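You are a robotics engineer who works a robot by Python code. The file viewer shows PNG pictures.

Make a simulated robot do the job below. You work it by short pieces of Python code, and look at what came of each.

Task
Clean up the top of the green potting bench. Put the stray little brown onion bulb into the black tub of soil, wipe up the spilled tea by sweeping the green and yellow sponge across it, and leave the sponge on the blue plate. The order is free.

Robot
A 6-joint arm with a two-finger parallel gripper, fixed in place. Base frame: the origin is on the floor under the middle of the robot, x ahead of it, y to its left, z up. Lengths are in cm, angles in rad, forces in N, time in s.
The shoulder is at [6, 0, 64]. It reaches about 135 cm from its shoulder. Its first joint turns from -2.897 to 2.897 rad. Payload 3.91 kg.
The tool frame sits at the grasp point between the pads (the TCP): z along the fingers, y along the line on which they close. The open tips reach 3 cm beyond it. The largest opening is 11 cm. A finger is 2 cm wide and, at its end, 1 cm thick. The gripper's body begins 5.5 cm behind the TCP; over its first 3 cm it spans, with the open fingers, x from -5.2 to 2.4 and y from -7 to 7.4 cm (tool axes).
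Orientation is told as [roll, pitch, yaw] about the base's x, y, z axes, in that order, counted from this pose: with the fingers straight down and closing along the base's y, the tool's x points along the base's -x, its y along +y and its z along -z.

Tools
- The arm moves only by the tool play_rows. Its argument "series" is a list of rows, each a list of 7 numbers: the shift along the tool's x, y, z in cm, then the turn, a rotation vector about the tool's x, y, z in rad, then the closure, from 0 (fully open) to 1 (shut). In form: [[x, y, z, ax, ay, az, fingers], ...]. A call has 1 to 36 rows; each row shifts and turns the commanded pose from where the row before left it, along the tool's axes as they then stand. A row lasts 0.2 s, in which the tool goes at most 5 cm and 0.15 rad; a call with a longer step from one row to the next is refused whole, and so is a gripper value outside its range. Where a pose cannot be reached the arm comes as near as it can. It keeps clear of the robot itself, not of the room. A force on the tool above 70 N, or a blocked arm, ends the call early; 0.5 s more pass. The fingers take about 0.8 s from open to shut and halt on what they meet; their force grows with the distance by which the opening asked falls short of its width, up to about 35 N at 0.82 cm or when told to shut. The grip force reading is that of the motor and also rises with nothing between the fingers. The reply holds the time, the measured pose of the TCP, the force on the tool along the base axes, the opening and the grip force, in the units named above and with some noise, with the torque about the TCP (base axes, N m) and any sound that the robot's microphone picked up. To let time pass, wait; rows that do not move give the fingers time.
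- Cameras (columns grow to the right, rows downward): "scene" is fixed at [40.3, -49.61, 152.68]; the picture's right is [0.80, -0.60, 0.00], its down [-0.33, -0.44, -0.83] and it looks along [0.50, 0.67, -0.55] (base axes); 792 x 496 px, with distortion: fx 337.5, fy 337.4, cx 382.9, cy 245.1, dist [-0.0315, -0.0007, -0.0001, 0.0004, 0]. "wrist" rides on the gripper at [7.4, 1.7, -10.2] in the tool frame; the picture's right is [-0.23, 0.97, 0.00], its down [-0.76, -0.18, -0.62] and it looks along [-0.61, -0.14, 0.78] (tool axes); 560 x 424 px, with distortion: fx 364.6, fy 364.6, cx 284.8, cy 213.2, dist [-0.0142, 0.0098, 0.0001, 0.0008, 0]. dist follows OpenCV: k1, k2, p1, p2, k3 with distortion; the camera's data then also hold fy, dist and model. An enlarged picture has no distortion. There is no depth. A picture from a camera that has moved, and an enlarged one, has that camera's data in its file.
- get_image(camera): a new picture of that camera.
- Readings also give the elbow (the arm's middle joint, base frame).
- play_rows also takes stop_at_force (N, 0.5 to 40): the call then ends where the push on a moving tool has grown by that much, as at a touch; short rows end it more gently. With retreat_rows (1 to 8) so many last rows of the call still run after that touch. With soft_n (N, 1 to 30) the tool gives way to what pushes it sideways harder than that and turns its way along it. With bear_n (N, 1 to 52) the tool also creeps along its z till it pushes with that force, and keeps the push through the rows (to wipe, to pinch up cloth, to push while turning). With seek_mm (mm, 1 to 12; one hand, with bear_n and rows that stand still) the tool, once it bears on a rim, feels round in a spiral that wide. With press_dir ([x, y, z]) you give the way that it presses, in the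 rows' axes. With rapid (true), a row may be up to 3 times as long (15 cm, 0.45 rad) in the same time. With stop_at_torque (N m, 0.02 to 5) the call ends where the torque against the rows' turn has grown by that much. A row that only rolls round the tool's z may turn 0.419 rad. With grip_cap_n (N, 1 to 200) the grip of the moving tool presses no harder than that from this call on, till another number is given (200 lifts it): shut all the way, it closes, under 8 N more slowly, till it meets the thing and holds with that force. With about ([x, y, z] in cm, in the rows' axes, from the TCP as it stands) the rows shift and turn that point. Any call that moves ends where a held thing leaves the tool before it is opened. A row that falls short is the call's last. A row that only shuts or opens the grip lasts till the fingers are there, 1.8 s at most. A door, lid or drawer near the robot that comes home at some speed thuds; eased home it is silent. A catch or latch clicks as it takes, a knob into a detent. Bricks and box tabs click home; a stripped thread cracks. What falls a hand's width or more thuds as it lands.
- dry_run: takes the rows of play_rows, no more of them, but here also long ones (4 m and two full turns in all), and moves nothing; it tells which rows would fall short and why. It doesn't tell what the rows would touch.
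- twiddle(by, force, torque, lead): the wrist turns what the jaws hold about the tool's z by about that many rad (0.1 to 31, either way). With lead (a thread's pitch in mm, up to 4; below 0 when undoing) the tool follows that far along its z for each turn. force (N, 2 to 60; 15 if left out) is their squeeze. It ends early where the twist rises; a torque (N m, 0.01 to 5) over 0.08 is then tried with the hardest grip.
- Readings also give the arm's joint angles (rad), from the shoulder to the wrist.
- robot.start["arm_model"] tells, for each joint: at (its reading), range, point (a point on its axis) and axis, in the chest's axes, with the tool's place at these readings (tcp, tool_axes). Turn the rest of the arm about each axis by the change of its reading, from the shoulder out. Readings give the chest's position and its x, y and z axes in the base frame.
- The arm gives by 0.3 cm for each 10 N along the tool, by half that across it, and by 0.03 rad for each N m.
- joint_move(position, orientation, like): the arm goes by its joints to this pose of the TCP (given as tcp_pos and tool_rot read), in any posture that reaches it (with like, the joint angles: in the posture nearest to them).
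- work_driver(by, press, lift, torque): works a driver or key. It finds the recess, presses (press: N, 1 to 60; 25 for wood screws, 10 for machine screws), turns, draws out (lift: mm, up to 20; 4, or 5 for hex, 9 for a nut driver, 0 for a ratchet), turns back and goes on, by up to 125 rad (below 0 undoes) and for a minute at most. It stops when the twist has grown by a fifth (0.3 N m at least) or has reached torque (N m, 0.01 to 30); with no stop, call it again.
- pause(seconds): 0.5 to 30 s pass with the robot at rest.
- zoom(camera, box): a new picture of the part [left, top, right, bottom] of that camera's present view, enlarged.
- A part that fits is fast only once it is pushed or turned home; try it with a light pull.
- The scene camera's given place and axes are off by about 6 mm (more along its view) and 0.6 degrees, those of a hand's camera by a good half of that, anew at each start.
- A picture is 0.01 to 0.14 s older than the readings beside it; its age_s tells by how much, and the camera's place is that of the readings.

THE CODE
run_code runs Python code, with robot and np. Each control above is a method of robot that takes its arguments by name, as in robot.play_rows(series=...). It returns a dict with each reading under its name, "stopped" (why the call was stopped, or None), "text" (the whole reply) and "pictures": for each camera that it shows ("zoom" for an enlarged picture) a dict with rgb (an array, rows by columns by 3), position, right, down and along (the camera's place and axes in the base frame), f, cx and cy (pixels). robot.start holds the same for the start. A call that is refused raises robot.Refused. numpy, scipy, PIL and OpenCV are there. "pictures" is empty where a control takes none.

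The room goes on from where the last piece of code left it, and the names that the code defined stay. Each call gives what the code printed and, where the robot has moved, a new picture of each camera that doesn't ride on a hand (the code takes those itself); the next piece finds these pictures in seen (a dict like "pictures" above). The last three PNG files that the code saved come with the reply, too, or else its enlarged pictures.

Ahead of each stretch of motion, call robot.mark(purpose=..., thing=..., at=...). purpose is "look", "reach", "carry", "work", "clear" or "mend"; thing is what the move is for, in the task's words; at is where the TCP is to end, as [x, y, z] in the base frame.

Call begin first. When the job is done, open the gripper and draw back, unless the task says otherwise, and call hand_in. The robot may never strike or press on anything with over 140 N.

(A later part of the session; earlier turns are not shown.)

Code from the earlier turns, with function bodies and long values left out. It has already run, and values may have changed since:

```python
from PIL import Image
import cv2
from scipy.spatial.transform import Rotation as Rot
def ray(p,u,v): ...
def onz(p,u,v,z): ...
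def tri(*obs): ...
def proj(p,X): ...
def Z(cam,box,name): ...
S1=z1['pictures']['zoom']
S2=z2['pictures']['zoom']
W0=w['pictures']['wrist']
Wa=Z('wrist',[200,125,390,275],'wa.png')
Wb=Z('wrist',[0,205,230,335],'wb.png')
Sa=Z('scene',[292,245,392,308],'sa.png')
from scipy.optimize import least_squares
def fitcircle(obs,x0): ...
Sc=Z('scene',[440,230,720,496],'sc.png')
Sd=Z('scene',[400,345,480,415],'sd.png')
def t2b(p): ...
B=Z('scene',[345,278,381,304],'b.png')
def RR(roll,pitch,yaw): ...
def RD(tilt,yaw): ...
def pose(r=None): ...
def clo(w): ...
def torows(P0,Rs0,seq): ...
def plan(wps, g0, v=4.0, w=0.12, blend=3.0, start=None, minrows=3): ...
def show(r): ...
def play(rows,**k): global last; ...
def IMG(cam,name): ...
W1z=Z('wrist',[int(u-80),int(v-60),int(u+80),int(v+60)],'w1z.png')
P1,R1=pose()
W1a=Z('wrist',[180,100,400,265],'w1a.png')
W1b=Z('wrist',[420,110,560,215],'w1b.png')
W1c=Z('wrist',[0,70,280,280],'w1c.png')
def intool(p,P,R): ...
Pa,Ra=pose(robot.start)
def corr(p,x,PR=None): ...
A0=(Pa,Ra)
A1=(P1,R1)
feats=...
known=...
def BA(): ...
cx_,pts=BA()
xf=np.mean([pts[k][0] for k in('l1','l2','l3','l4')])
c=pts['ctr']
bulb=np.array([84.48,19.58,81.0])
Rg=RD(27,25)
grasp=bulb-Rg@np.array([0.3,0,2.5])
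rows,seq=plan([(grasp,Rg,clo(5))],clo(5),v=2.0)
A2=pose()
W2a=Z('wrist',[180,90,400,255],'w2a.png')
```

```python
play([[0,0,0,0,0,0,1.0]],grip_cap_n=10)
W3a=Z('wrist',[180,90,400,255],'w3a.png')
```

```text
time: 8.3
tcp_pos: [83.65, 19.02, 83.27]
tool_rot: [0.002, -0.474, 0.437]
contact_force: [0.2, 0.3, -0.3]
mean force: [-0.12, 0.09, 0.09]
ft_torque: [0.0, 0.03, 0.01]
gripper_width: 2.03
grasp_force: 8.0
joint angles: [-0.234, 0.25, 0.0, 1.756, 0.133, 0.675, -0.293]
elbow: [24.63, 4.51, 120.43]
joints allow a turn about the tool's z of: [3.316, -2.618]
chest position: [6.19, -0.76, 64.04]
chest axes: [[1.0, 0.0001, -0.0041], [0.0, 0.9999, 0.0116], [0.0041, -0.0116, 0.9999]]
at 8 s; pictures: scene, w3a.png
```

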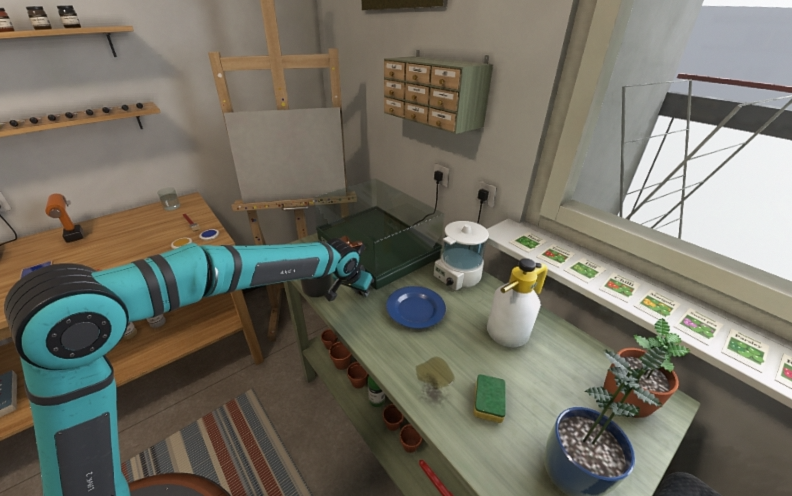

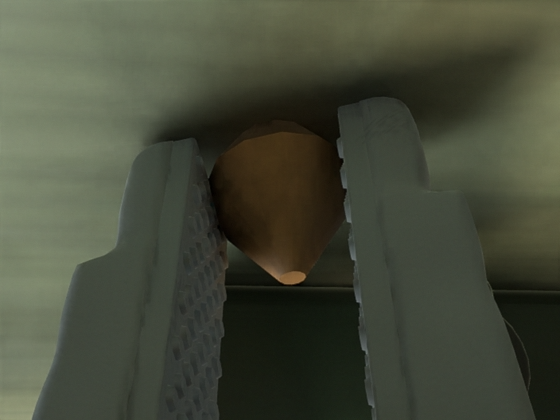

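```python
tub=np.array([74.71,31.13])
Rt=RD(12,24)
rel=np.array([tub[0]+0.4,tub[1]+0.2,83.4])-Rt@np.array([0.3,0,2.5])
rows,seq=plan([([80.5,19.5,94.5],RD(25,25),1),([rel[0]-0.3,rel[1]-0.1,95.5],RD(14,24),1),(rel,Rt,1)],1,v=3.0,blend=3.5)
print(rel,len(rows));print(np.array([s[0] for s in seq]))
d=robot.dry_run(series=rows)['text'];print(d)
if 'every row' in d:
    robot.mark(purpose='carry',thing='little brown onion bulb',at=list(map(float,rel)))
    play(rows)
    A3=pose()
    W4=IMG('wrist','w4.png')
    W4a=Z('wrist',[180,70,400,235],'w4a.png')
    S5=Z('scene',[250,200,390,305],'s5.png')
```

```text
[74.9  31.24 85.91] 14
[[83.39 19.06 84.19]
 [82.88 19.14 86.02]
 [82.1  19.26 88.78]
 [81.33 19.39 91.51]
 [80.41 20.18 93.57]
 [79.3  21.91 94.64]
 [78.02 24.4  94.92]
 [76.73 26.94 95.14]
 [75.55 29.29 95.12]
 [74.87 30.72 93.97]
 [74.72 31.18 91.63]
 [74.81 31.21 88.77]
 [74.87 31.23 86.86]
 [74.9  31.24 85.91]]
every row is in reach
time: 11.6
tcp_pos: [74.98, 31.49, 85.85]
tool_rot: [-0.004, -0.206, 0.424]
contact_force: [-0.6, -0.8, 0.0]
ft_torque: [0.01, 0.0, 0.02]
gripper_width: 2.03
grasp_force: 8.1
joint angles: [-0.445, 0.243, 0.0, 1.684, -0.023, 1.009, 0.033]
elbow: [23.0, 8.06, 120.55]
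joints allow a turn about the tool's z of: [2.967, -2.967]
chest position: [6.18, -0.72, 64.04]
chest axes: [[1.0, 0.0001, -0.0039], [-0.0001, 0.9999, 0.0109], [0.0039, -0.0109, 0.9999]]
at 12 s; pictures: scene, w4.png, w4a.png, s5.png
```

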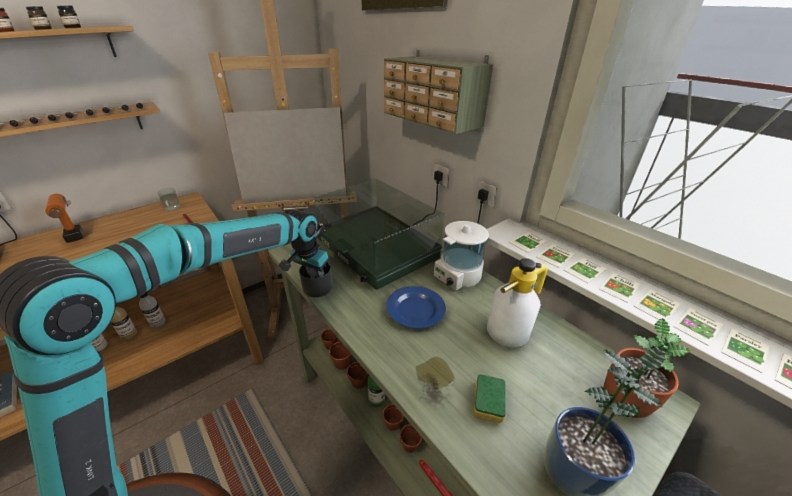

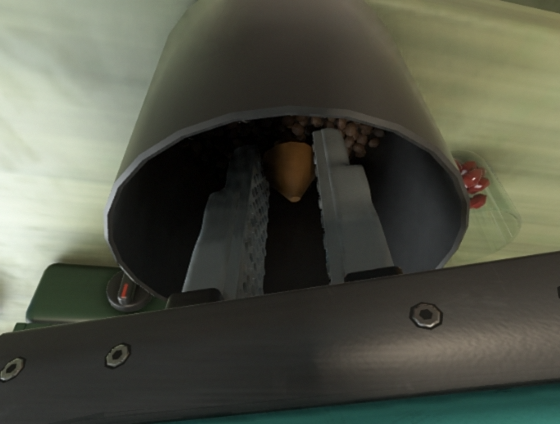

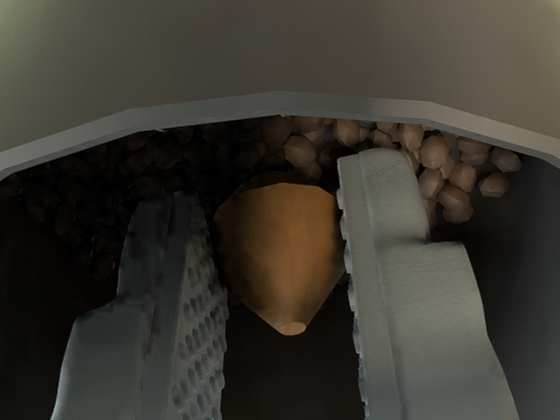

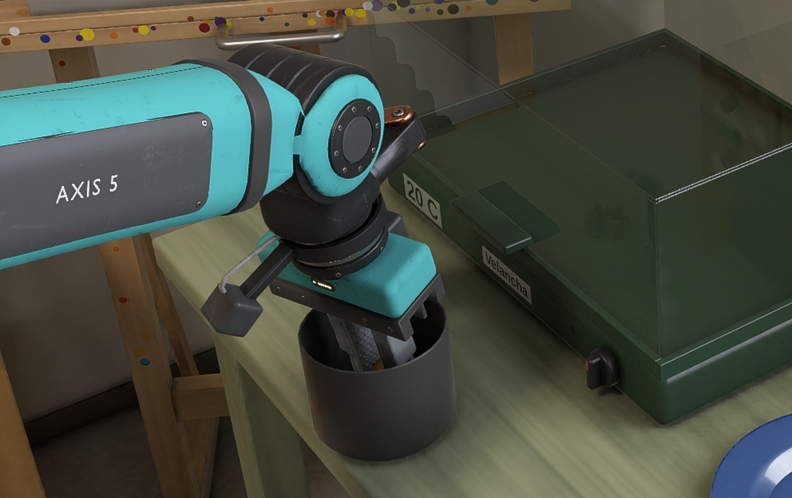

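```python
S2c=corr(S2,cx_);Scc=corr(Sc,cx_);Sdc=corr(Sd,cx_)
zt=80.1
spill=np.array([onz(Sdc,u,v,zt) for u,v in [(225,152),(290,120),(340,88),(370,81),(410,98),(450,140),(490,210),(497,245),(485,275),(440,295),(375,315),(310,272),(240,245),(230,210)]])
print(spill,spill.min(0),spill.max(0))
for h in (2.8,3,3.3):
    c=np.array([onz(S2c,u,v,zt+h) for u,v in [(454,189),(591,219),(591,399),(441,361)]]);print(h,c,c.mean(0),np.linalg.norm(c-np.roll(c,1,0),axis=1))
    a=c[0]+c[1]-c[2]-c[3];print(np.degrees(np.arctan2(a[1],a[0])))
print('sponge bottom',[onz(S2c,u,v,zt) for u,v in [(432,400),(578,438)]])
base=np.array([onz(Scc,u,v,zt) for u,v in [(222,192),(256,210),(288,196)]]);print('sprayer',base)
Am=np.c_[2*base[:,:2],np.ones(3)];s=np.linalg.solve(Am,(base[:,:2]**2).sum(1));print(s[:2],np.sqrt(s[2]+s[:2]@s[:2]))
for z in (98,100,102,104,106): print(z,'top',onz(Scc,287,60,z),'nozzle',onz(Scc,243,108,z))
for z in (92,94,100,105,110): print(z,'stem',onz(Scc,400,385,z),'leaf',onz(Scc,393,290,z),onz(Scc,427,216,z))
```

```text
[[ 79.72 -11.47  80.1 ]
 [ 82.55 -11.9   80.1 ]
 [ 85.01 -12.01  80.1 ]
 [ 86.12 -12.46  80.1 ]
 [ 86.75 -13.92  80.1 ]
 [ 86.57 -16.11  80.1 ]
 [ 85.53 -19.01  80.1 ]
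 [ 84.67 -20.13  80.1 ]
 [ 83.47 -20.68  80.1 ]
 [ 81.68 -20.26  80.1 ]
 [ 79.38 -19.44  80.1 ]
 [ 78.77 -16.9   80.1 ]
 [ 77.57 -14.64  80.1 ]
 [ 78.24 -13.38  80.1 ]] [ 77.57 -20.68  80.1 ] [ 86.75 -11.47  80.1 ]
2.8 [[ 88.6  -23.55  82.9 ]
 [ 92.51 -28.68  82.9 ]
 [ 84.92 -34.1   82.9 ]
 [ 81.1  -28.95  82.9 ]] [ 86.78 -28.82  82.9 ] [9.24 6.46 9.32 6.42]
35.64311601677673
3 [[ 88.46 -23.62  83.1 ]
 [ 92.36 -28.75  83.1 ]
 [ 84.79 -34.15  83.1 ]
 [ 80.98 -29.01  83.1 ]] [ 86.65 -28.88  83.1 ] [9.22 6.44 9.3  6.4 ]
35.64311601677671
3.3 [[ 88.25 -23.74  83.4 ]
 [ 92.14 -28.84  83.4 ]
 [ 84.6  -34.22  83.4 ]
 [ 80.81 -29.1   83.4 ]] [ 86.45 -28.97  83.4 ] [9.18 6.41 9.26 6.37]
35.64311601677675
sponge bottom [array([ 80.93, -29.08,  80.1 ]), array([ 84.73, -34.2 ,  80.1 ])]
sprayer [[102.55 -17.24  80.1 ]
 [103.74 -22.57  80.1 ]
 [109.95 -23.97  80.1 ]]
[107.84 -18.86] 5.527707043808275
98 top [116.47 -15.    98.  ] nozzle [101.76 -17.67  98.  ]
100 top [113.69 -16.27 100.  ] nozzle [ 99.52 -18.85 100.  ]
102 top [110.92 -17.54 102.  ] nozzle [ 97.28 -20.03 102.  ]
104 top [108.14 -18.82 104.  ] nozzle [ 95.04 -21.2  104.  ]
106 top [105.37 -20.09 106.  ] nozzle [ 92.8  -22.38 106.  ]
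92 stem [ 86.32 -48.16  92.  ] leaf [ 95.89 -42.9   92.  ] [109.37 -40.6   92.  ]
94 stem [ 84.81 -48.22  94.  ] leaf [ 94.06 -43.13  94.  ] [107.1 -40.9  94. ]
100 stem [ 80.28 -48.39 100.  ] leaf [ 88.59 -43.82 100.  ] [100.3  -41.82 100.  ]
105 stem [ 76.5  -48.53 105.  ] leaf [ 84.03 -44.39 105.  ] [ 94.63 -42.59 105.  ]
110 stem [ 72.73 -48.67 110.  ] leaf [ 79.47 -44.97 110.  ] [ 88.96 -43.35 110.  ]
at 12 s; pictures: none, as the robot has not moved
```

```python
P,R=pose()
low=P+np.array([0,-0.2,-1.0])
robot.mark(purpose='carry',thing='little brown onion bulb',at=list(map(float,low)))
play(torows(P,R,[((P+low)/2,R,1),(low,R,1)]))
P,R=pose()
up=np.array([P[0]-0.3,P[1]-0.2,95.0])
robot.mark(purpose='clear',thing='little brown onion bulb',at=list(map(float,up)))
rows,seq=plan([(up,R,clo(3.3))],clo(3.3),v=3.5)
play([[0,0,0,0,0,0,clo(3.3)]]+rows)
A4=pose()
W5=IMG('wrist','w5.png')
W5a=Z('wrist',[170,0,410,180],'w5a.png')
```

```text
time: 12.3
tcp_pos: [74.95, 31.17, 84.78]
tool_rot: [-0.004, -0.206, 0.424]
contact_force: [-0.8, 0.8, 0.4]
ft_torque: [0.04, -0.02, -0.01]
gripper_width: 2.03
grasp_force: 7.9
joint angles: [-0.443, 0.246, 0.0, 1.698, -0.023, 0.991, 0.03]
elbow: [22.88, 8.2, 120.37]
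joints allow a turn about the tool's z of: [2.967, -2.967]
chest position: [6.18, -0.72, 64.04]
chest axes: [[1.0, 0.0, -0.0039], [0.0, 0.9999, 0.0109], [0.0039, -0.0109, 0.9999]]
time: 14.4
tcp_pos: [74.43, 31.05, 94.88]
tool_rot: [-0.002, -0.206, 0.424]
contact_force: [0.2, 0.0, -0.5]
ft_torque: [-0.01, -0.03, 0.0]
gripper_width: 3.33
grasp_force: 0.2
joint angles: [-0.445, 0.204, 0.0, 1.566, -0.019, 1.166, 0.028]
elbow: [20.76, 7.03, 121.13]
joints allow a turn about the tool's z of: [2.967, -2.967]
chest position: [6.17, -0.72, 64.04]
chest axes: [[1.0, 0.0, -0.0037], [0.0, 0.9999, 0.011], [0.0037, -0.011, 0.9999]]
at 15 s; pictures: scene, w5.png, w5a.png
```

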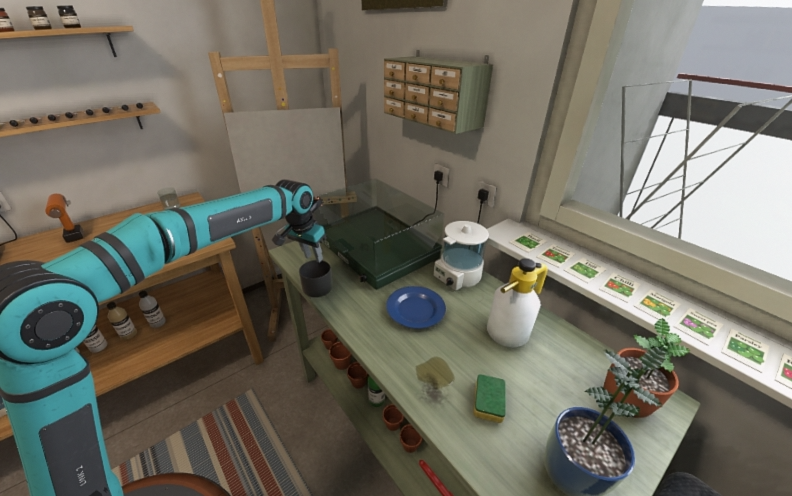

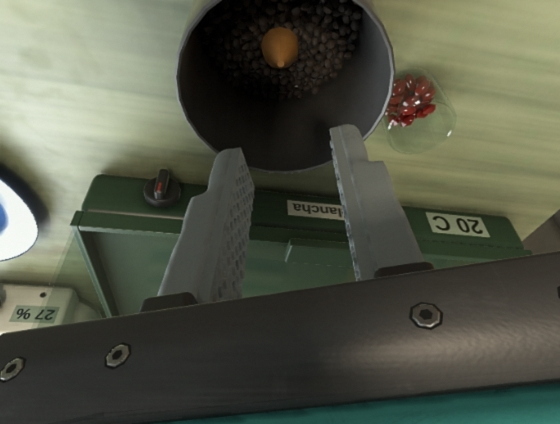

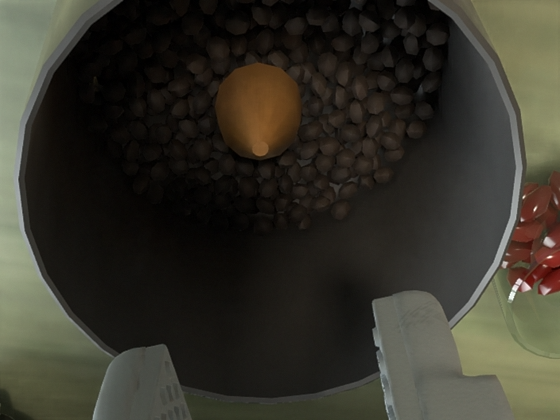

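```python
spg=np.array([86.65,-28.88]);Rs_=RD(0,35.6)
rows,seq=plan([([spg[0]-0.3,spg[1]+2.5,95.0],Rs_,clo(9.5)),([*spg,91.0],Rs_,clo(9.5))],clo(3.3),v=4.5)
d=robot.dry_run(series=rows+[[0,0,7,0,0,0,clo(9.5)]])['text'];print(d,len(rows))
if 'every row' in d:
    robot.mark(purpose='reach',thing='green and yellow sponge',at=[float(spg[0]),float(spg[1]),84.0])
    play(rows)
    A5=pose()
    W6=IMG('wrist','w6.png')
    W6a=Z('wrist',[130,0,430,225],'w6a.png')
```

```text
every row is in reach 17
time: 19.1
tcp_pos: [86.54, -28.86, 91.34]
tool_rot: [-0.005, -0.001, 0.613]
contact_force: [0.2, 0.6, 0.0]
ft_torque: [0.02, -0.02, 0.01]
gripper_width: 9.46
grasp_force: 0.0
joint angles: [0.33, 0.443, 0.0, 1.269, -0.014, 1.415, -0.941]
elbow: [34.28, -9.85, 115.6]
joints allow a turn about the tool's z of: [3.84, -1.92]
chest position: [6.34, -0.83, 64.1]
chest axes: [[1.0, 0.0, -0.0049], [0.0001, 0.9999, 0.0137], [0.0049, -0.0137, 0.9999]]
at 19 s; pictures: scene, w6.png, w6a.png
```

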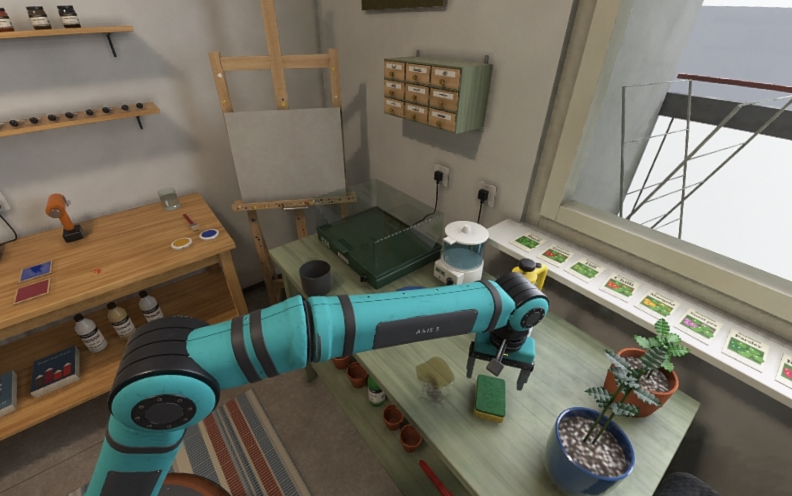

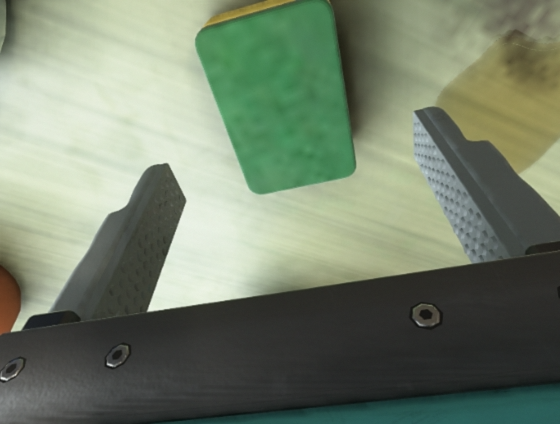

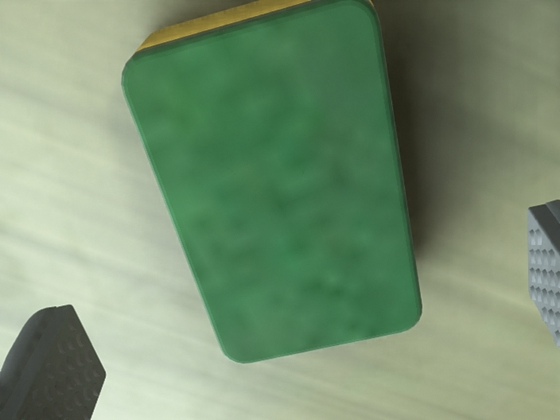

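```python
Wc=corr(W6a,cx_,A5)
for z in (82.9,83.1,83.3):
    c=np.array([onz(Wc,u,v,z) for u,v in [(425,326),(228,367),(117,62),(376,-12)]]);a=c[0]+c[1]-c[2]-c[3]
    print(c,c.mean(0),np.linalg.norm(c-np.roll(c,1,0),axis=1),np.degrees(np.arctan2(a[1],a[0])))
print([onz(corr(W6,cx_,A5),u,v,80.1) for u,v in [(512,31),(440,95),(522,176)]])
```

```text
[[ 88.66 -23.82  82.9 ]
 [ 92.53 -29.04  82.9 ]
 [ 84.8  -34.53  82.9 ]
 [ 81.02 -29.34  82.9 ]] [ 86.75 -29.18  82.9 ] [9.43 6.5  9.47 6.42] 35.63312228407393
[[ 88.56 -23.91  83.1 ]
 [ 92.38 -29.07  83.1 ]
 [ 84.75 -34.5   83.1 ]
 [ 81.   -29.37  83.1 ]] [ 86.67 -29.21  83.1 ] [9.33 6.42 9.37 6.35] 35.63312228407397
[[ 88.46 -24.    83.3 ]
 [ 92.24 -29.11  83.3 ]
 [ 84.69 -34.47  83.3 ]
 [ 80.98 -29.4   83.3 ]] [ 86.59 -29.24  83.3 ] [9.23 6.35 9.27 6.28] 35.63312228407394
[array([ 79.23, -19.44,  80.1 ]), array([ 83.47, -20.82,  80.1 ]), array([ 85.98, -12.29,  80.1 ])]
at 19 s; pictures: none, as the robot has not moved
```

```python
gp=np.array([86.67,-29.15,84.0])
rows,seq=plan([(gp,Rs_,clo(9.0))],clo(9.5),v=2.5)
robot.mark(purpose='reach',thing='green and yellow sponge',at=list(map(float,gp)))
play(rows+[[0,0,0,0,0,0,1.0]],grip_cap_n=22)
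A6=pose()
W7=IMG('wrist','w7.png')
S7=Z('scene',[400,330,570,440],'s7.png')
```

```text
time: 23.8
tcp_pos: [86.82, -29.2, 83.99]
tool_rot: [0.005, 0.001, 0.624]
contact_force: [0.6, -1.0, 2.4]
ft_torque: [-0.01, -0.03, -0.02]
gripper_width: 2.83
grasp_force: 14.5
joint angles: [0.333, 0.471, 0.0, 1.358, -0.009, 1.307, -0.956]
elbow: [35.6, -10.21, 114.5]
joints allow a turn about the tool's z of: [3.84, -1.92]
chest position: [6.34, -0.83, 64.1]
chest axes: [[1.0, 0.0001, -0.0048], [0.0, 0.9999, 0.0136], [0.0048, -0.0136, 0.9999]]
at 24 s; pictures: scene, w7.png, s7.png
```

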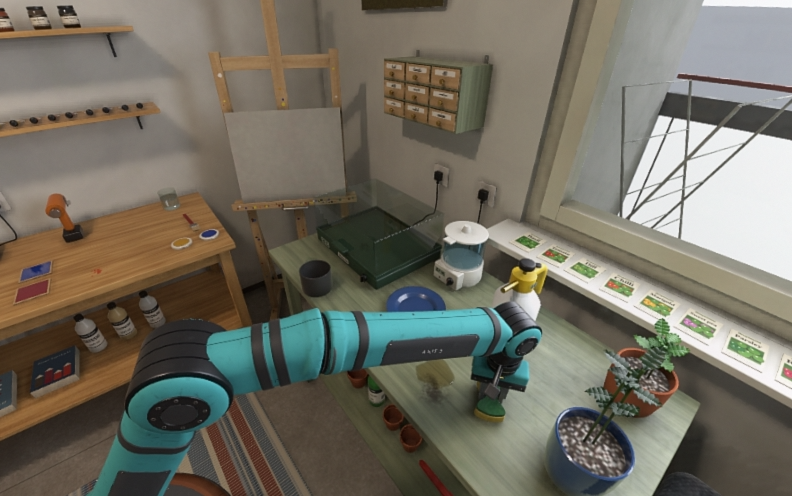

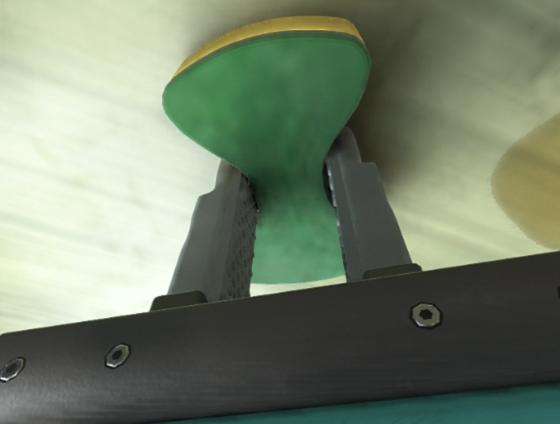

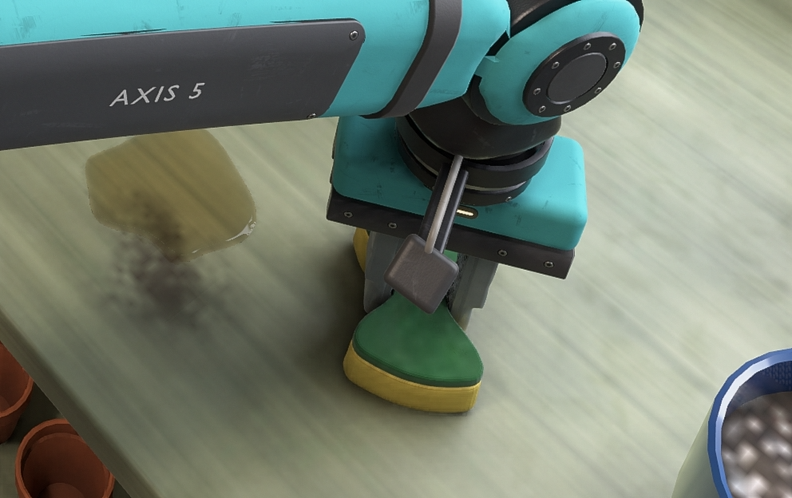

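```python
cs=np.array([82.3,-16.1]);ya=np.radians(17);uu=np.array([np.cos(ya),np.sin(ya)]);vv=np.array([-np.sin(ya),np.cos(ya)])
print((spill[:,:2]-cs)@uu,(spill[:,:2]-cs)@vv)
Rw=RD(0,17);gw=clo(4.5)
P,R=pose()
def UV(u,v,z): return np.r_[cs+u*uu+v*vv,z]
rows,seq=plan([(UV(1.8,-8.5,P[2]),Rw,gw),(UV(1.8,7.0,P[2]),Rw,gw)],gw,v=1.2,w=0.08,blend=1.5)
print(len(rows))
robot.mark(purpose='work',thing='spilled tea',at=list(map(float,UV(1.8,7.0,P[2]))))
play(rows,bear_n=4)
A7=pose()
W8=IMG('wrist','w8.png')
S8=Z('scene',[370,310,540,420],'s8.png')
```

```text
[-1.11  1.47  3.79  4.71  4.89  4.08  2.24  1.09 -0.22 -1.81 -3.77 -3.61
 -4.1  -3.09] [ 5.18  3.94  3.12  2.36  0.79 -1.26 -3.73 -4.55 -4.72 -3.8  -2.34  0.27
  2.78  3.79]
20
time: 28.3
tcp_pos: [81.88, -9.01, 83.81]
tool_rot: [-0.003, 0.001, 0.302]
contact_force: [-0.7, -0.4, -0.4]
ft_torque: [-0.01, 0.01, 0.01]
gripper_width: 4.74
grasp_force: 5.9
joint angles: [0.099, 0.318, 0.0, 1.599, -0.017, 1.22, -0.394]
elbow: [28.64, -2.4, 118.99]
joints allow a turn about the tool's z of: [3.316, -2.443]
chest position: [6.25, -0.83, 64.12]
chest axes: [[1.0, 0.0, -0.0044], [0.0, 0.9999, 0.0127], [0.0044, -0.0127, 0.9999]]
at 28 s; pictures: scene, w8.png, s8.png
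```

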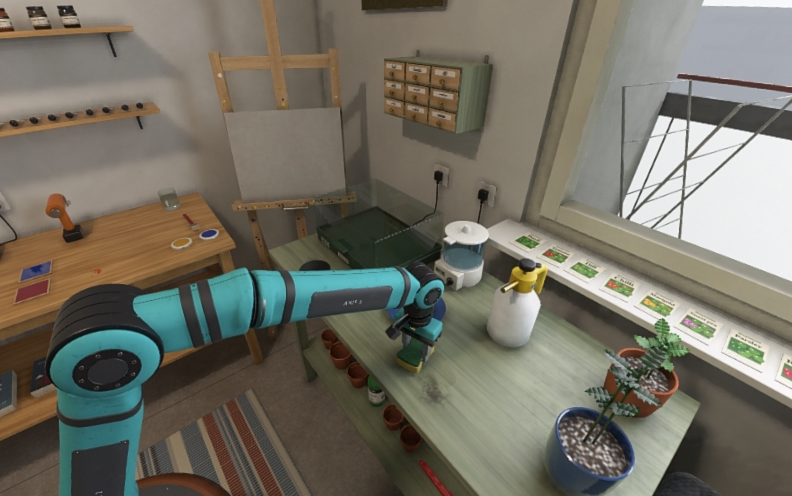

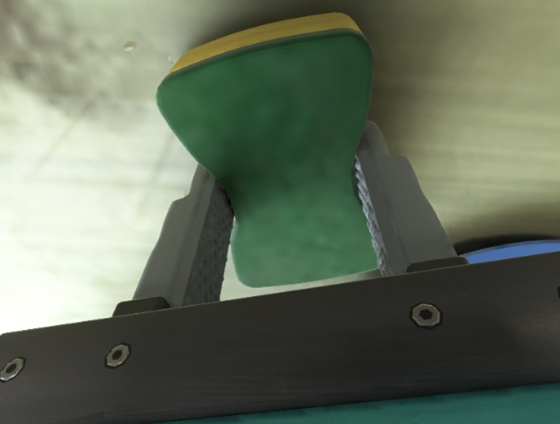

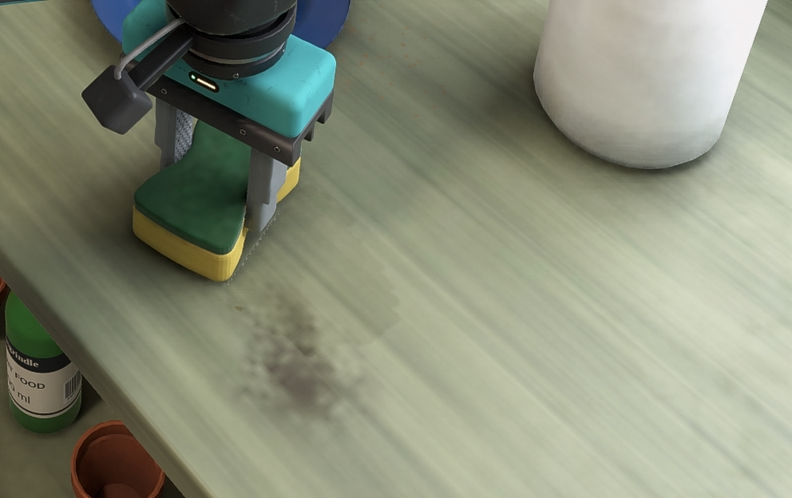

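```python
S9=Z('scene',[400,345,480,415],'s9.png')
W9=Z('wrist',[0,0,220,165],'w9.png')
```

```text
at 28 s; pictures: s9.png, w9.png
```

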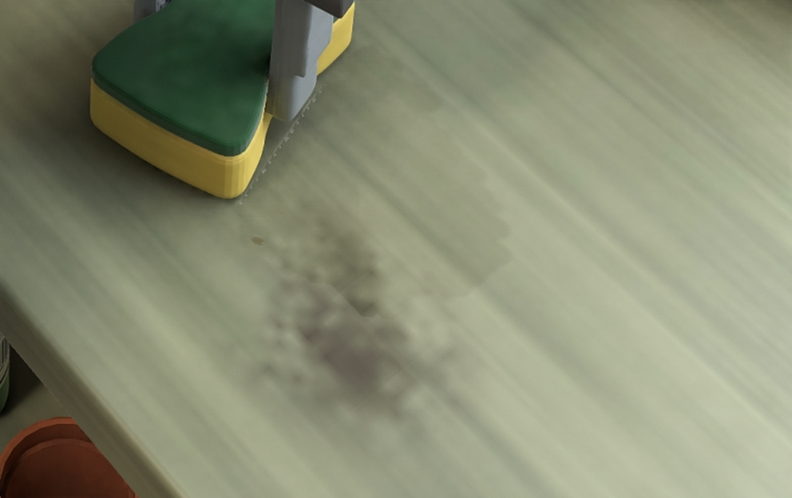

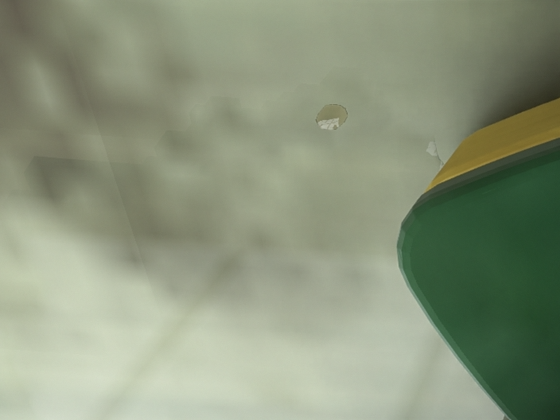

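```python
P,R=pose()
dp=onz(corr(S9,cx_),258,241,80.1);print(dp,(dp[:2]-cs)@uu,(dp[:2]-cs)@vv)
rows,seq=plan([(UV(-1.5,4.0,P[2]),Rw,gw),(UV(-1.5,-8.0,P[2]),Rw,gw)],gw,v=1.1,w=0.08,blend=1.5)
robot.mark(purpose='work',thing='spilled tea',at=list(map(float,UV(-1.5,-8.0,P[2]))))
play(rows,bear_n=4)
A8=pose()
W10=IMG('wrist','w10.png')
S10=Z('scene',[370,310,540,420],'s10.png')
W10a=Z('wrist',[340,20,560,260],'w10a.png')
```

```text
[ 78.17 -14.9   80.1 ] -3.5957002283812485 2.349559085317336
time: 32.2
tcp_pos: [83.23, -24.14, 83.75]
tool_rot: [0.002, 0.0, 0.293]
contact_force: [-0.8, 2.3, 3.4]
ft_torque: [0.07, 0.01, 0.04]
gripper_width: 4.74
grasp_force: 6.4
joint angles: [0.288, 0.387, 0.0, 1.497, -0.009, 1.251, -0.579]
elbow: [31.45, -7.62, 117.45]
joints allow a turn about the tool's z of: [3.491, -2.269]
chest position: [6.25, -0.86, 64.12]
chest axes: [[1.0, 0.0001, -0.0044], [0.0, 0.9999, 0.0132], [0.0044, -0.0132, 0.9999]]
at 32 s; pictures: scene, w10.png, s10.png, w10a.png
```

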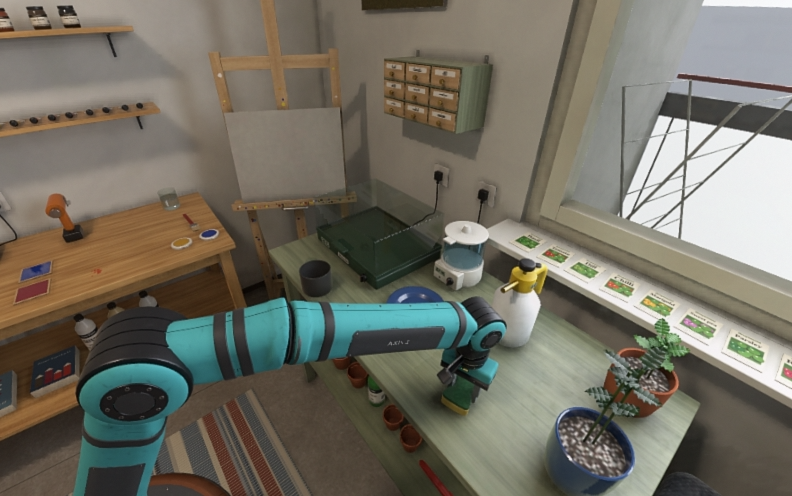

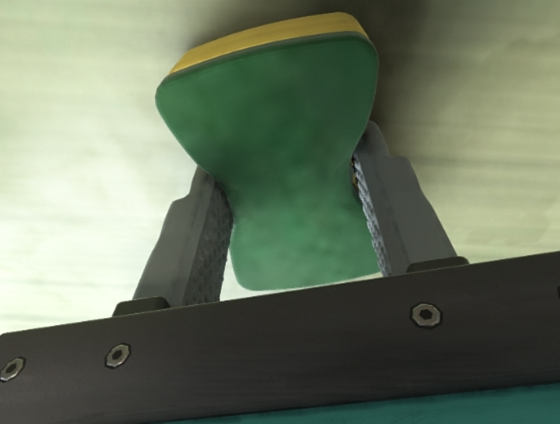

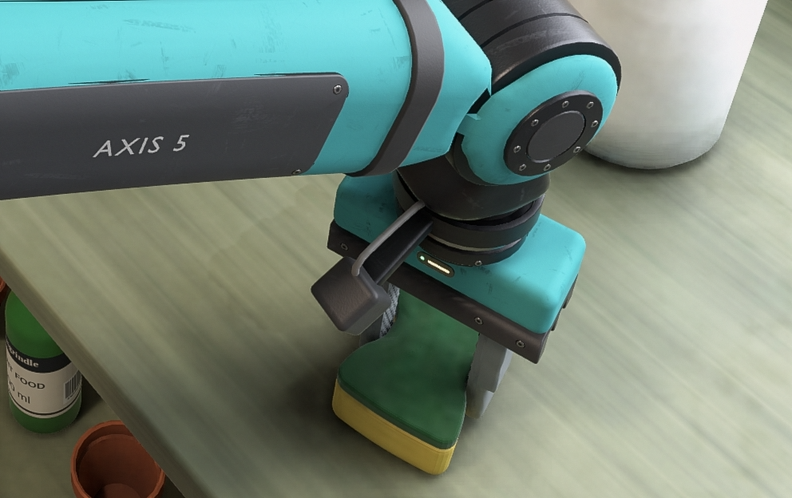

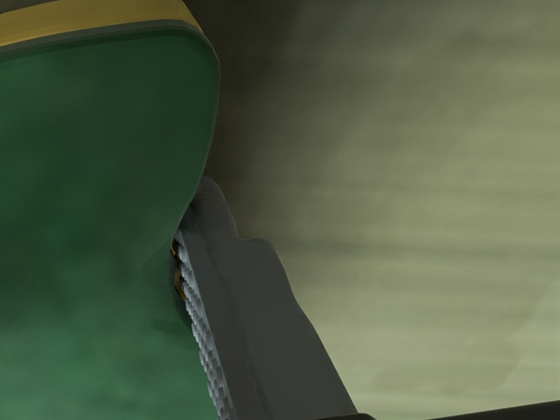

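```python
S11=Z('scene',[390,340,480,415],'s11.png')
im=W10['rgb'].copy();Wc=corr(W10,cx_,A8)
cv2.polylines(im,[np.array([proj(Wc,p) for p in spill]).astype(np.int32)],True,(255,0,0),1)
Image.fromarray(im).save('w10o.png')
a=S11['rgb'].astype(float);a=np.clip((a-90)*2.5,0,255).astype(np.uint8);Image.fromarray(a).save('s11e.png')
```

```text
at 32 s; pictures: s11.png, w10o.png, s11e.png
```

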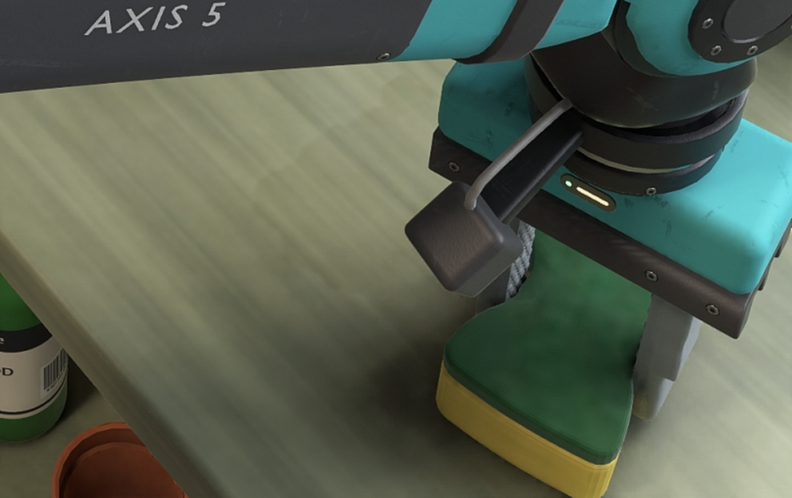

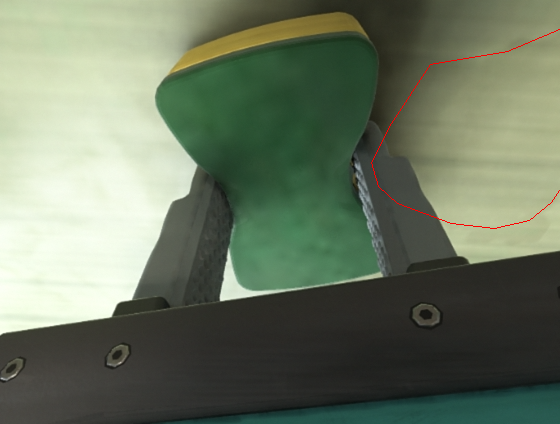

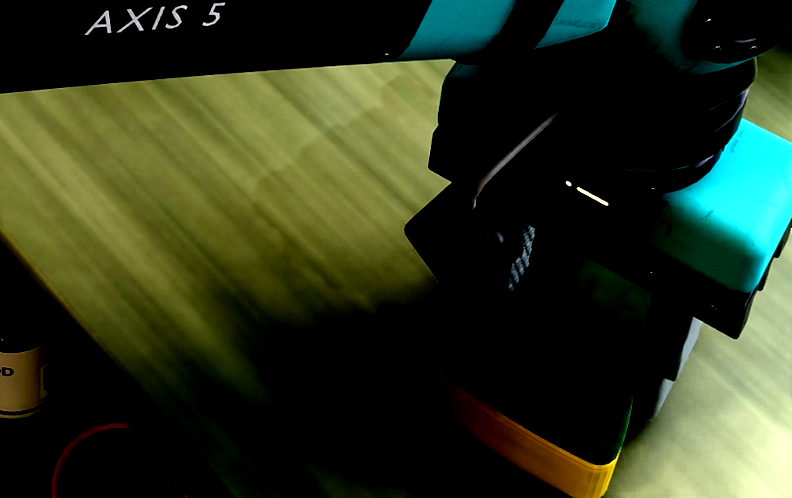

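```python
P,R=pose()
pl=np.array([93.4,3.7]);Rp=RD(0,12)
rows,seq=plan([([P[0]+0.5,P[1]+2,89.0],Rw,gw),([pl[0]-0.6,pl[1]-2,90.0],Rp,gw),([*pl,87.0],Rp,gw)],gw,v=3.5,blend=2.5)
d=robot.dry_run(series=rows)['text'];print(d,len(rows))
if 'every row' in d:
    robot.mark(purpose='carry',thing='green and yellow sponge',at=[float(pl[0]),float(pl[1]),84.5])
    play(rows)
    A9=pose()
    W12=IMG('wrist','w12.png')
    S12=Z('scene',[380,330,510,430],'s12.png')
    S13=Z('scene',[365,260,475,345],'s13.png')
```

```text
every row is in reach 12
time: 35.1
tcp_pos: [93.44, 3.97, 86.78]
tool_rot: [-0.004, 0.0, 0.218]
contact_force: [-0.7, -0.4, -0.5]
ft_torque: [0.0, 0.0, 0.01]
gripper_width: 4.67
grasp_force: 5.7
joint angles: [-0.061, 0.499, 0.0, 1.269, -0.016, 1.368, -0.152]
elbow: [38.4, 1.92, 113.84]
joints allow a turn about the tool's z of: [3.142, -2.793]
chest position: [6.42, -0.82, 64.04]
chest axes: [[1.0, 0.0001, -0.0054], [0.0, 0.9999, 0.012], [0.0054, -0.012, 0.9999]]
at 35 s; pictures: scene, w12.png, s12.png, s13.png
```

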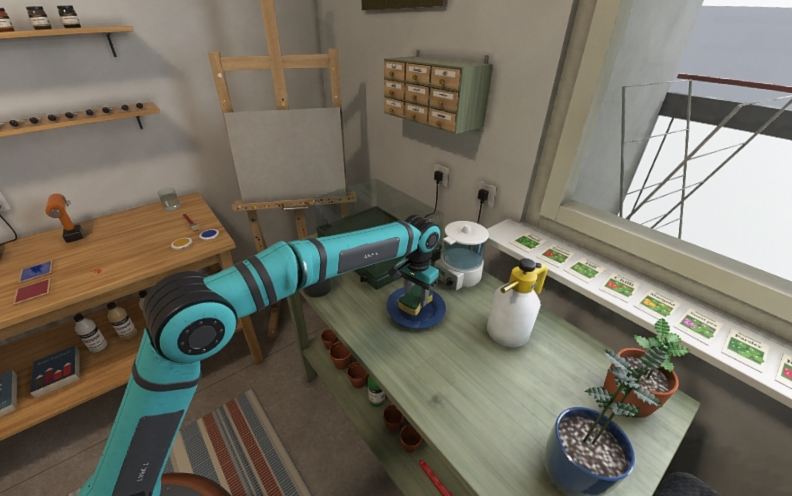

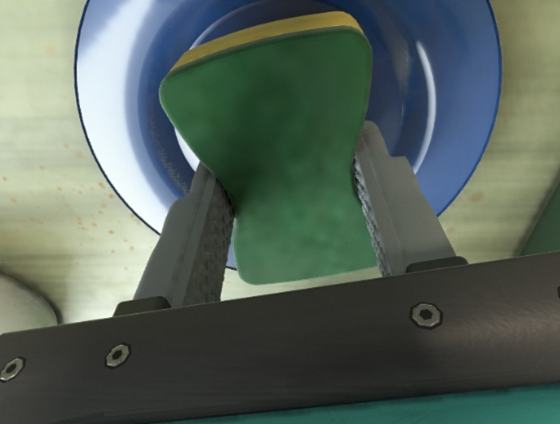

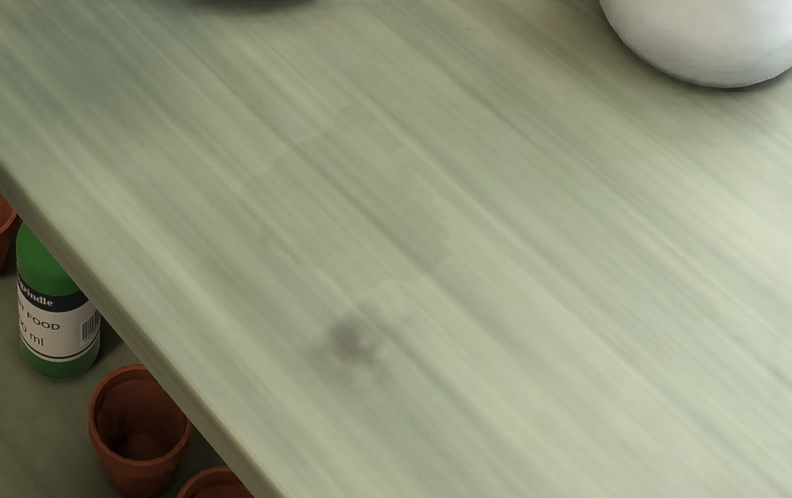

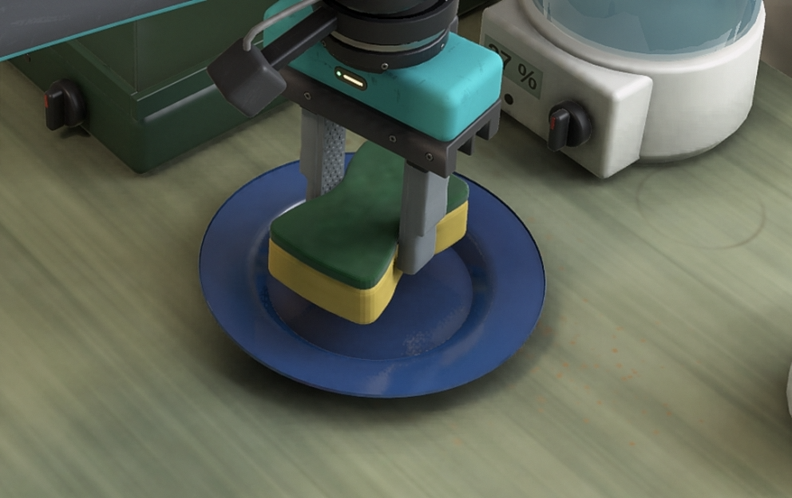

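```python
def ortho(p,x0=70,x1=94,y0=-30,y1=-4,s=20,z=80.1):
    xs=np.arange(x1,x0,-1/s);ys=np.arange(y1,y0,-1/s)
    X,Y=np.meshgrid(xs,ys,indexing='ij');D=np.stack([X,Y,np.full_like(X,z)],-1)-p['position']
    zz=D@p['along'];u=p['cx']+p['f']*(D@p['right'])/zz;v=p['cy']+p['f']*(D@p['down'])/zz
    return cv2.remap(p['rgb'],u.astype(np.float32),v.astype(np.float32),cv2.INTER_LINEAR)
S14=Z('scene',[400,345,480,415],'s14.png')
o=[ortho(corr(p,cx_)) for p in (Sd,S9,S14)]
a=np.hstack(o).astype(float);Image.fromarray(np.clip((a-80)*2,0,255).astype(np.uint8)).save('o.png')
for uv in [(350,345),(395,312),(330,375),(375,380)]:
    q=onz(corr(S12,cx_),*uv,80.1);print(q,(q[:2]-cs)@uu,(q[:2]-cs)@vv)
```

```text
[ 77.24 -21.2   80.1 ] -6.327303406371334 -3.4028322566275344
[ 80.17 -21.32  80.1 ] -3.5621985681341775 -4.364592431541721
[ 75.44 -21.7   80.1 ] -8.194329136114268 -3.3513157961310176
[ 76.92 -23.15  80.1 ] -7.2024665238791385 -5.172043530831837
at 35 s; pictures: s14.png, o.png
```

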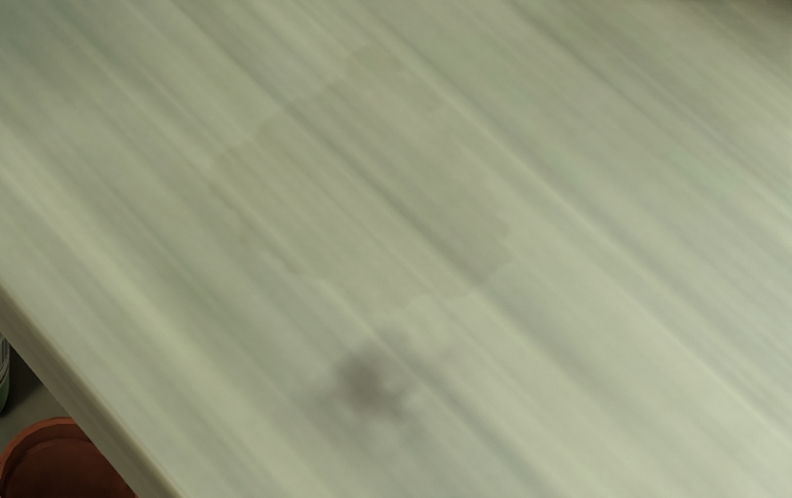

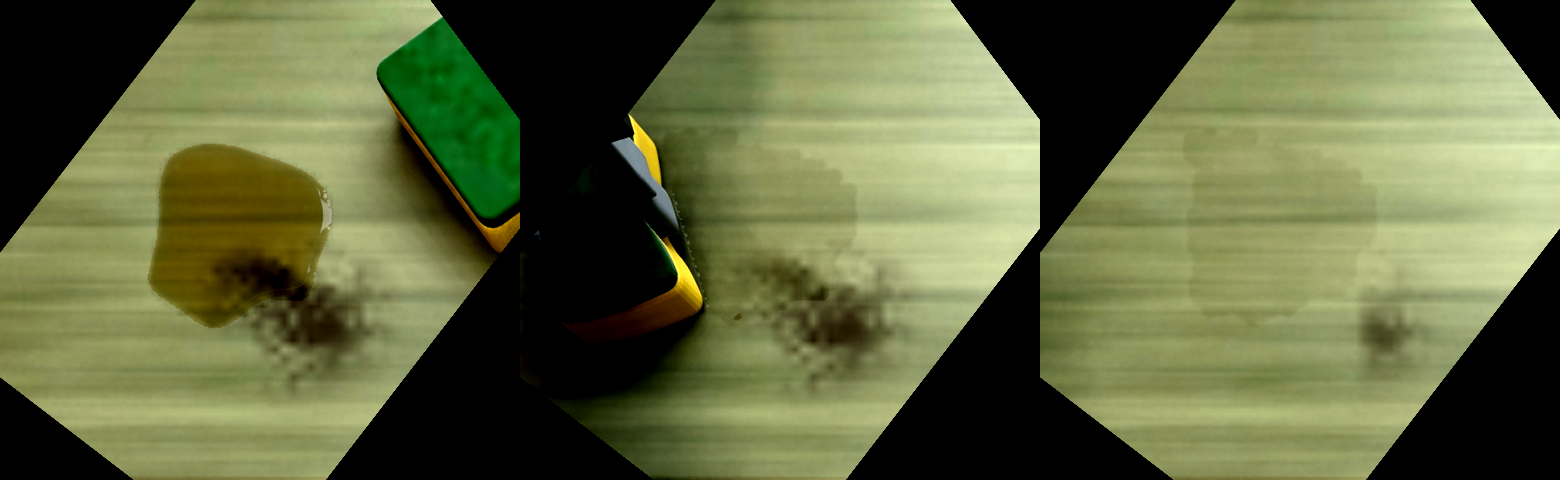

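```python
P,R=pose()
st=np.array([76.8,-26.0,84.0])
rows,seq=plan([([P[0]-3,P[1]-5,88.5],Rp,gw),([st[0]+0.5,st[1]+1,87.5],Rp,gw),(st,Rp,gw)],gw,v=3.5,blend=2.0)
robot.mark(purpose='mend',thing='spilled tea',at=list(map(float,st)))
play(rows)
P,R=pose()
en=np.array([81.0,-12.5,P[2]])
rows,seq=plan([([77.5,-20.0,P[2]],Rp,gw),(en,Rp,gw)],gw,v=1.0,blend=2.0)
robot.mark(purpose='work',thing='spilled tea',at=list(map(float,en)))
play(rows,bear_n=4.5)
A10=pose()
W15=IMG('wrist','w15.png')
S15=Z('scene',[380,330,510,430],'s15.png')
```

```text
time: 38.3
tcp_pos: [76.54, -26.22, 84.08]
tool_rot: [0.0, 0.0, 0.202]
contact_force: [0.0, -0.7, 1.0]
ft_torque: [0.03, 0.03, 0.02]
gripper_width: 4.67
grasp_force: 5.8
joint angles: [0.34, 0.29, 0.0, 1.632, -0.012, 1.211, -0.536]
elbow: [25.8, -7.08, 119.65]
joints allow a turn about the tool's z of: [3.491, -2.443]
chest position: [6.23, -0.86, 64.16]
chest axes: [[1.0, 0.0, -0.0041], [0.0, 0.9999, 0.0134], [0.0041, -0.0134, 0.9999]]
time: 42.2
tcp_pos: [81.03, -12.51, 83.65]
tool_rot: [-0.001, -0.002, 0.209]
contact_force: [-0.8, -2.4, 3.9]
ft_torque: [-0.05, 0.04, -0.01]
gripper_width: 4.68
grasp_force: 6.4
joint angles: [0.148, 0.307, 0.0, 1.616, -0.014, 1.21, -0.353]
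elbow: [27.95, -3.23, 119.38]
joints allow a turn about the tool's z of: [3.316, -2.618]
chest position: [6.22, -0.83, 64.16]
chest axes: [[1.0, 0.0, -0.0041], [0.0, 0.9999, 0.0129], [0.0041, -0.0129, 0.9999]]
at 42 s; pictures: scene, w15.png, s15.png
```

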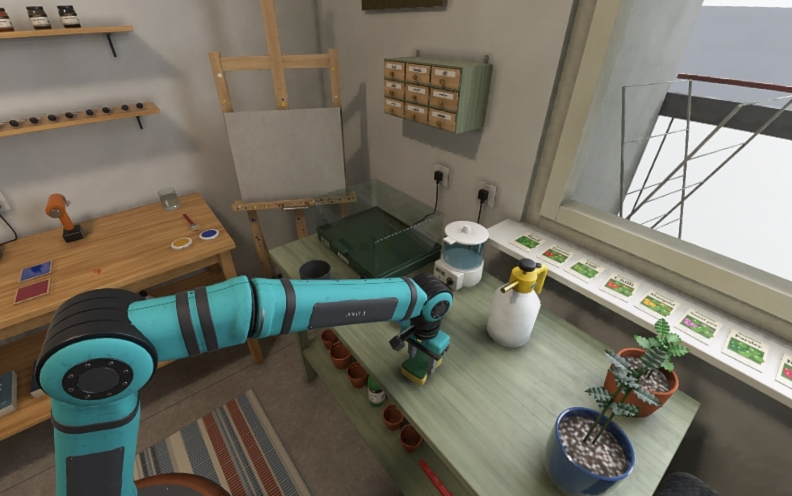

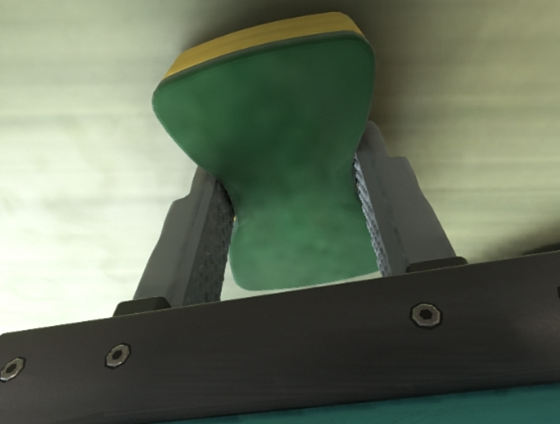

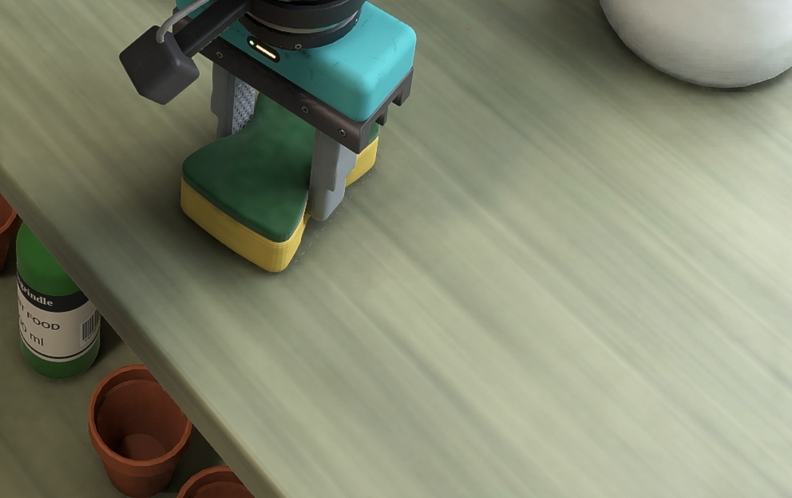

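```python
fc=fitcircle([(corr(W12,cx_,A9),[(87,3),(74,70),(90,150),(130,207),(492,3),(503,70),(488,145),(450,203)]),(corr(S13,cx_),[(199,262),(380,397),(547,275),(250,180),(500,203),(260,360),(500,360)])],[93,3,82,9]);print(fc)
for z in (80.3,80.5,80.7,80.9):
    pp=np.array([onz(corr(S1,cx_),u,v,z) for u,v in [(519,335),(590,288),(669,345),(600,394)]]+[onz(corr(W1c,cx_,A1),u,v,z) for u,v in [(0,83),(120,107),(200,143),(232,190),(200,230),(100,244)]])
    Am=np.c_[2*pp[:,:2],np.ones(len(pp))];s=np.linalg.lstsq(Am,(pp[:,:2]**2).sum(1),rcond=None)[0];print(z,s[:2],np.sqrt(s[2]+s[:2]@s[:2]))
pl=(fc[0][:2]+pl)/2
P,R=pose()
dn=np.array([*pl,84.6])
rows,seq=plan([([P[0]+1,P[1]+2,88.5],Rp,gw),([pl[0]-0.8,pl[1]-1.2,89.0],Rp,gw),(dn,Rp,gw)],gw,v=2.8,blend=2.0)
if np.linalg.norm(pl-[93.4,3.7])<0.6:
    robot.mark(purpose='carry',thing='green and yellow sponge',at=list(map(float,dn)))
    play(rows)
    W16=IMG('wrist','w16.png')
    S16=Z('scene',[380,330,510,430],'s16.png')
    S17=Z('scene',[365,260,475,345],'s17.png')
```

```text
(array([93.35,  3.82, 81.94,  8.95]), np.float64(0.2517755459829516))
80.3 [93.88  3.84] 5.2218479296087565
80.5 [93.6  3.8] 5.225530167874871
80.7 [93.33  3.76] 5.234408547401256
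80.9 [93.06  3.72] 5.248429073780036
time: 45.0
tcp_pos: [93.37, 3.89, 84.5]
tool_rot: [0.001, -0.002, 0.209]
contact_force: [-0.9, -0.3, -0.5]
ft_torque: [0.0, -0.02, -0.01]
gripper_width: 4.68
grasp_force: 5.8
joint angles: [-0.059, 0.501, 0.0, 1.309, -0.01, 1.326, -0.148]
elbow: [38.62, 2.1, 113.75]
joints allow a turn about the tool's z of: [3.142, -2.793]
chest position: [6.4, -0.79, 64.15]
chest axes: [[1.0, 0.0001, -0.0053], [0.0, 0.9999, 0.012], [0.0053, -0.012, 0.9999]]
at 45 s; pictures: scene, w16.png, s16.png, s17.png
```

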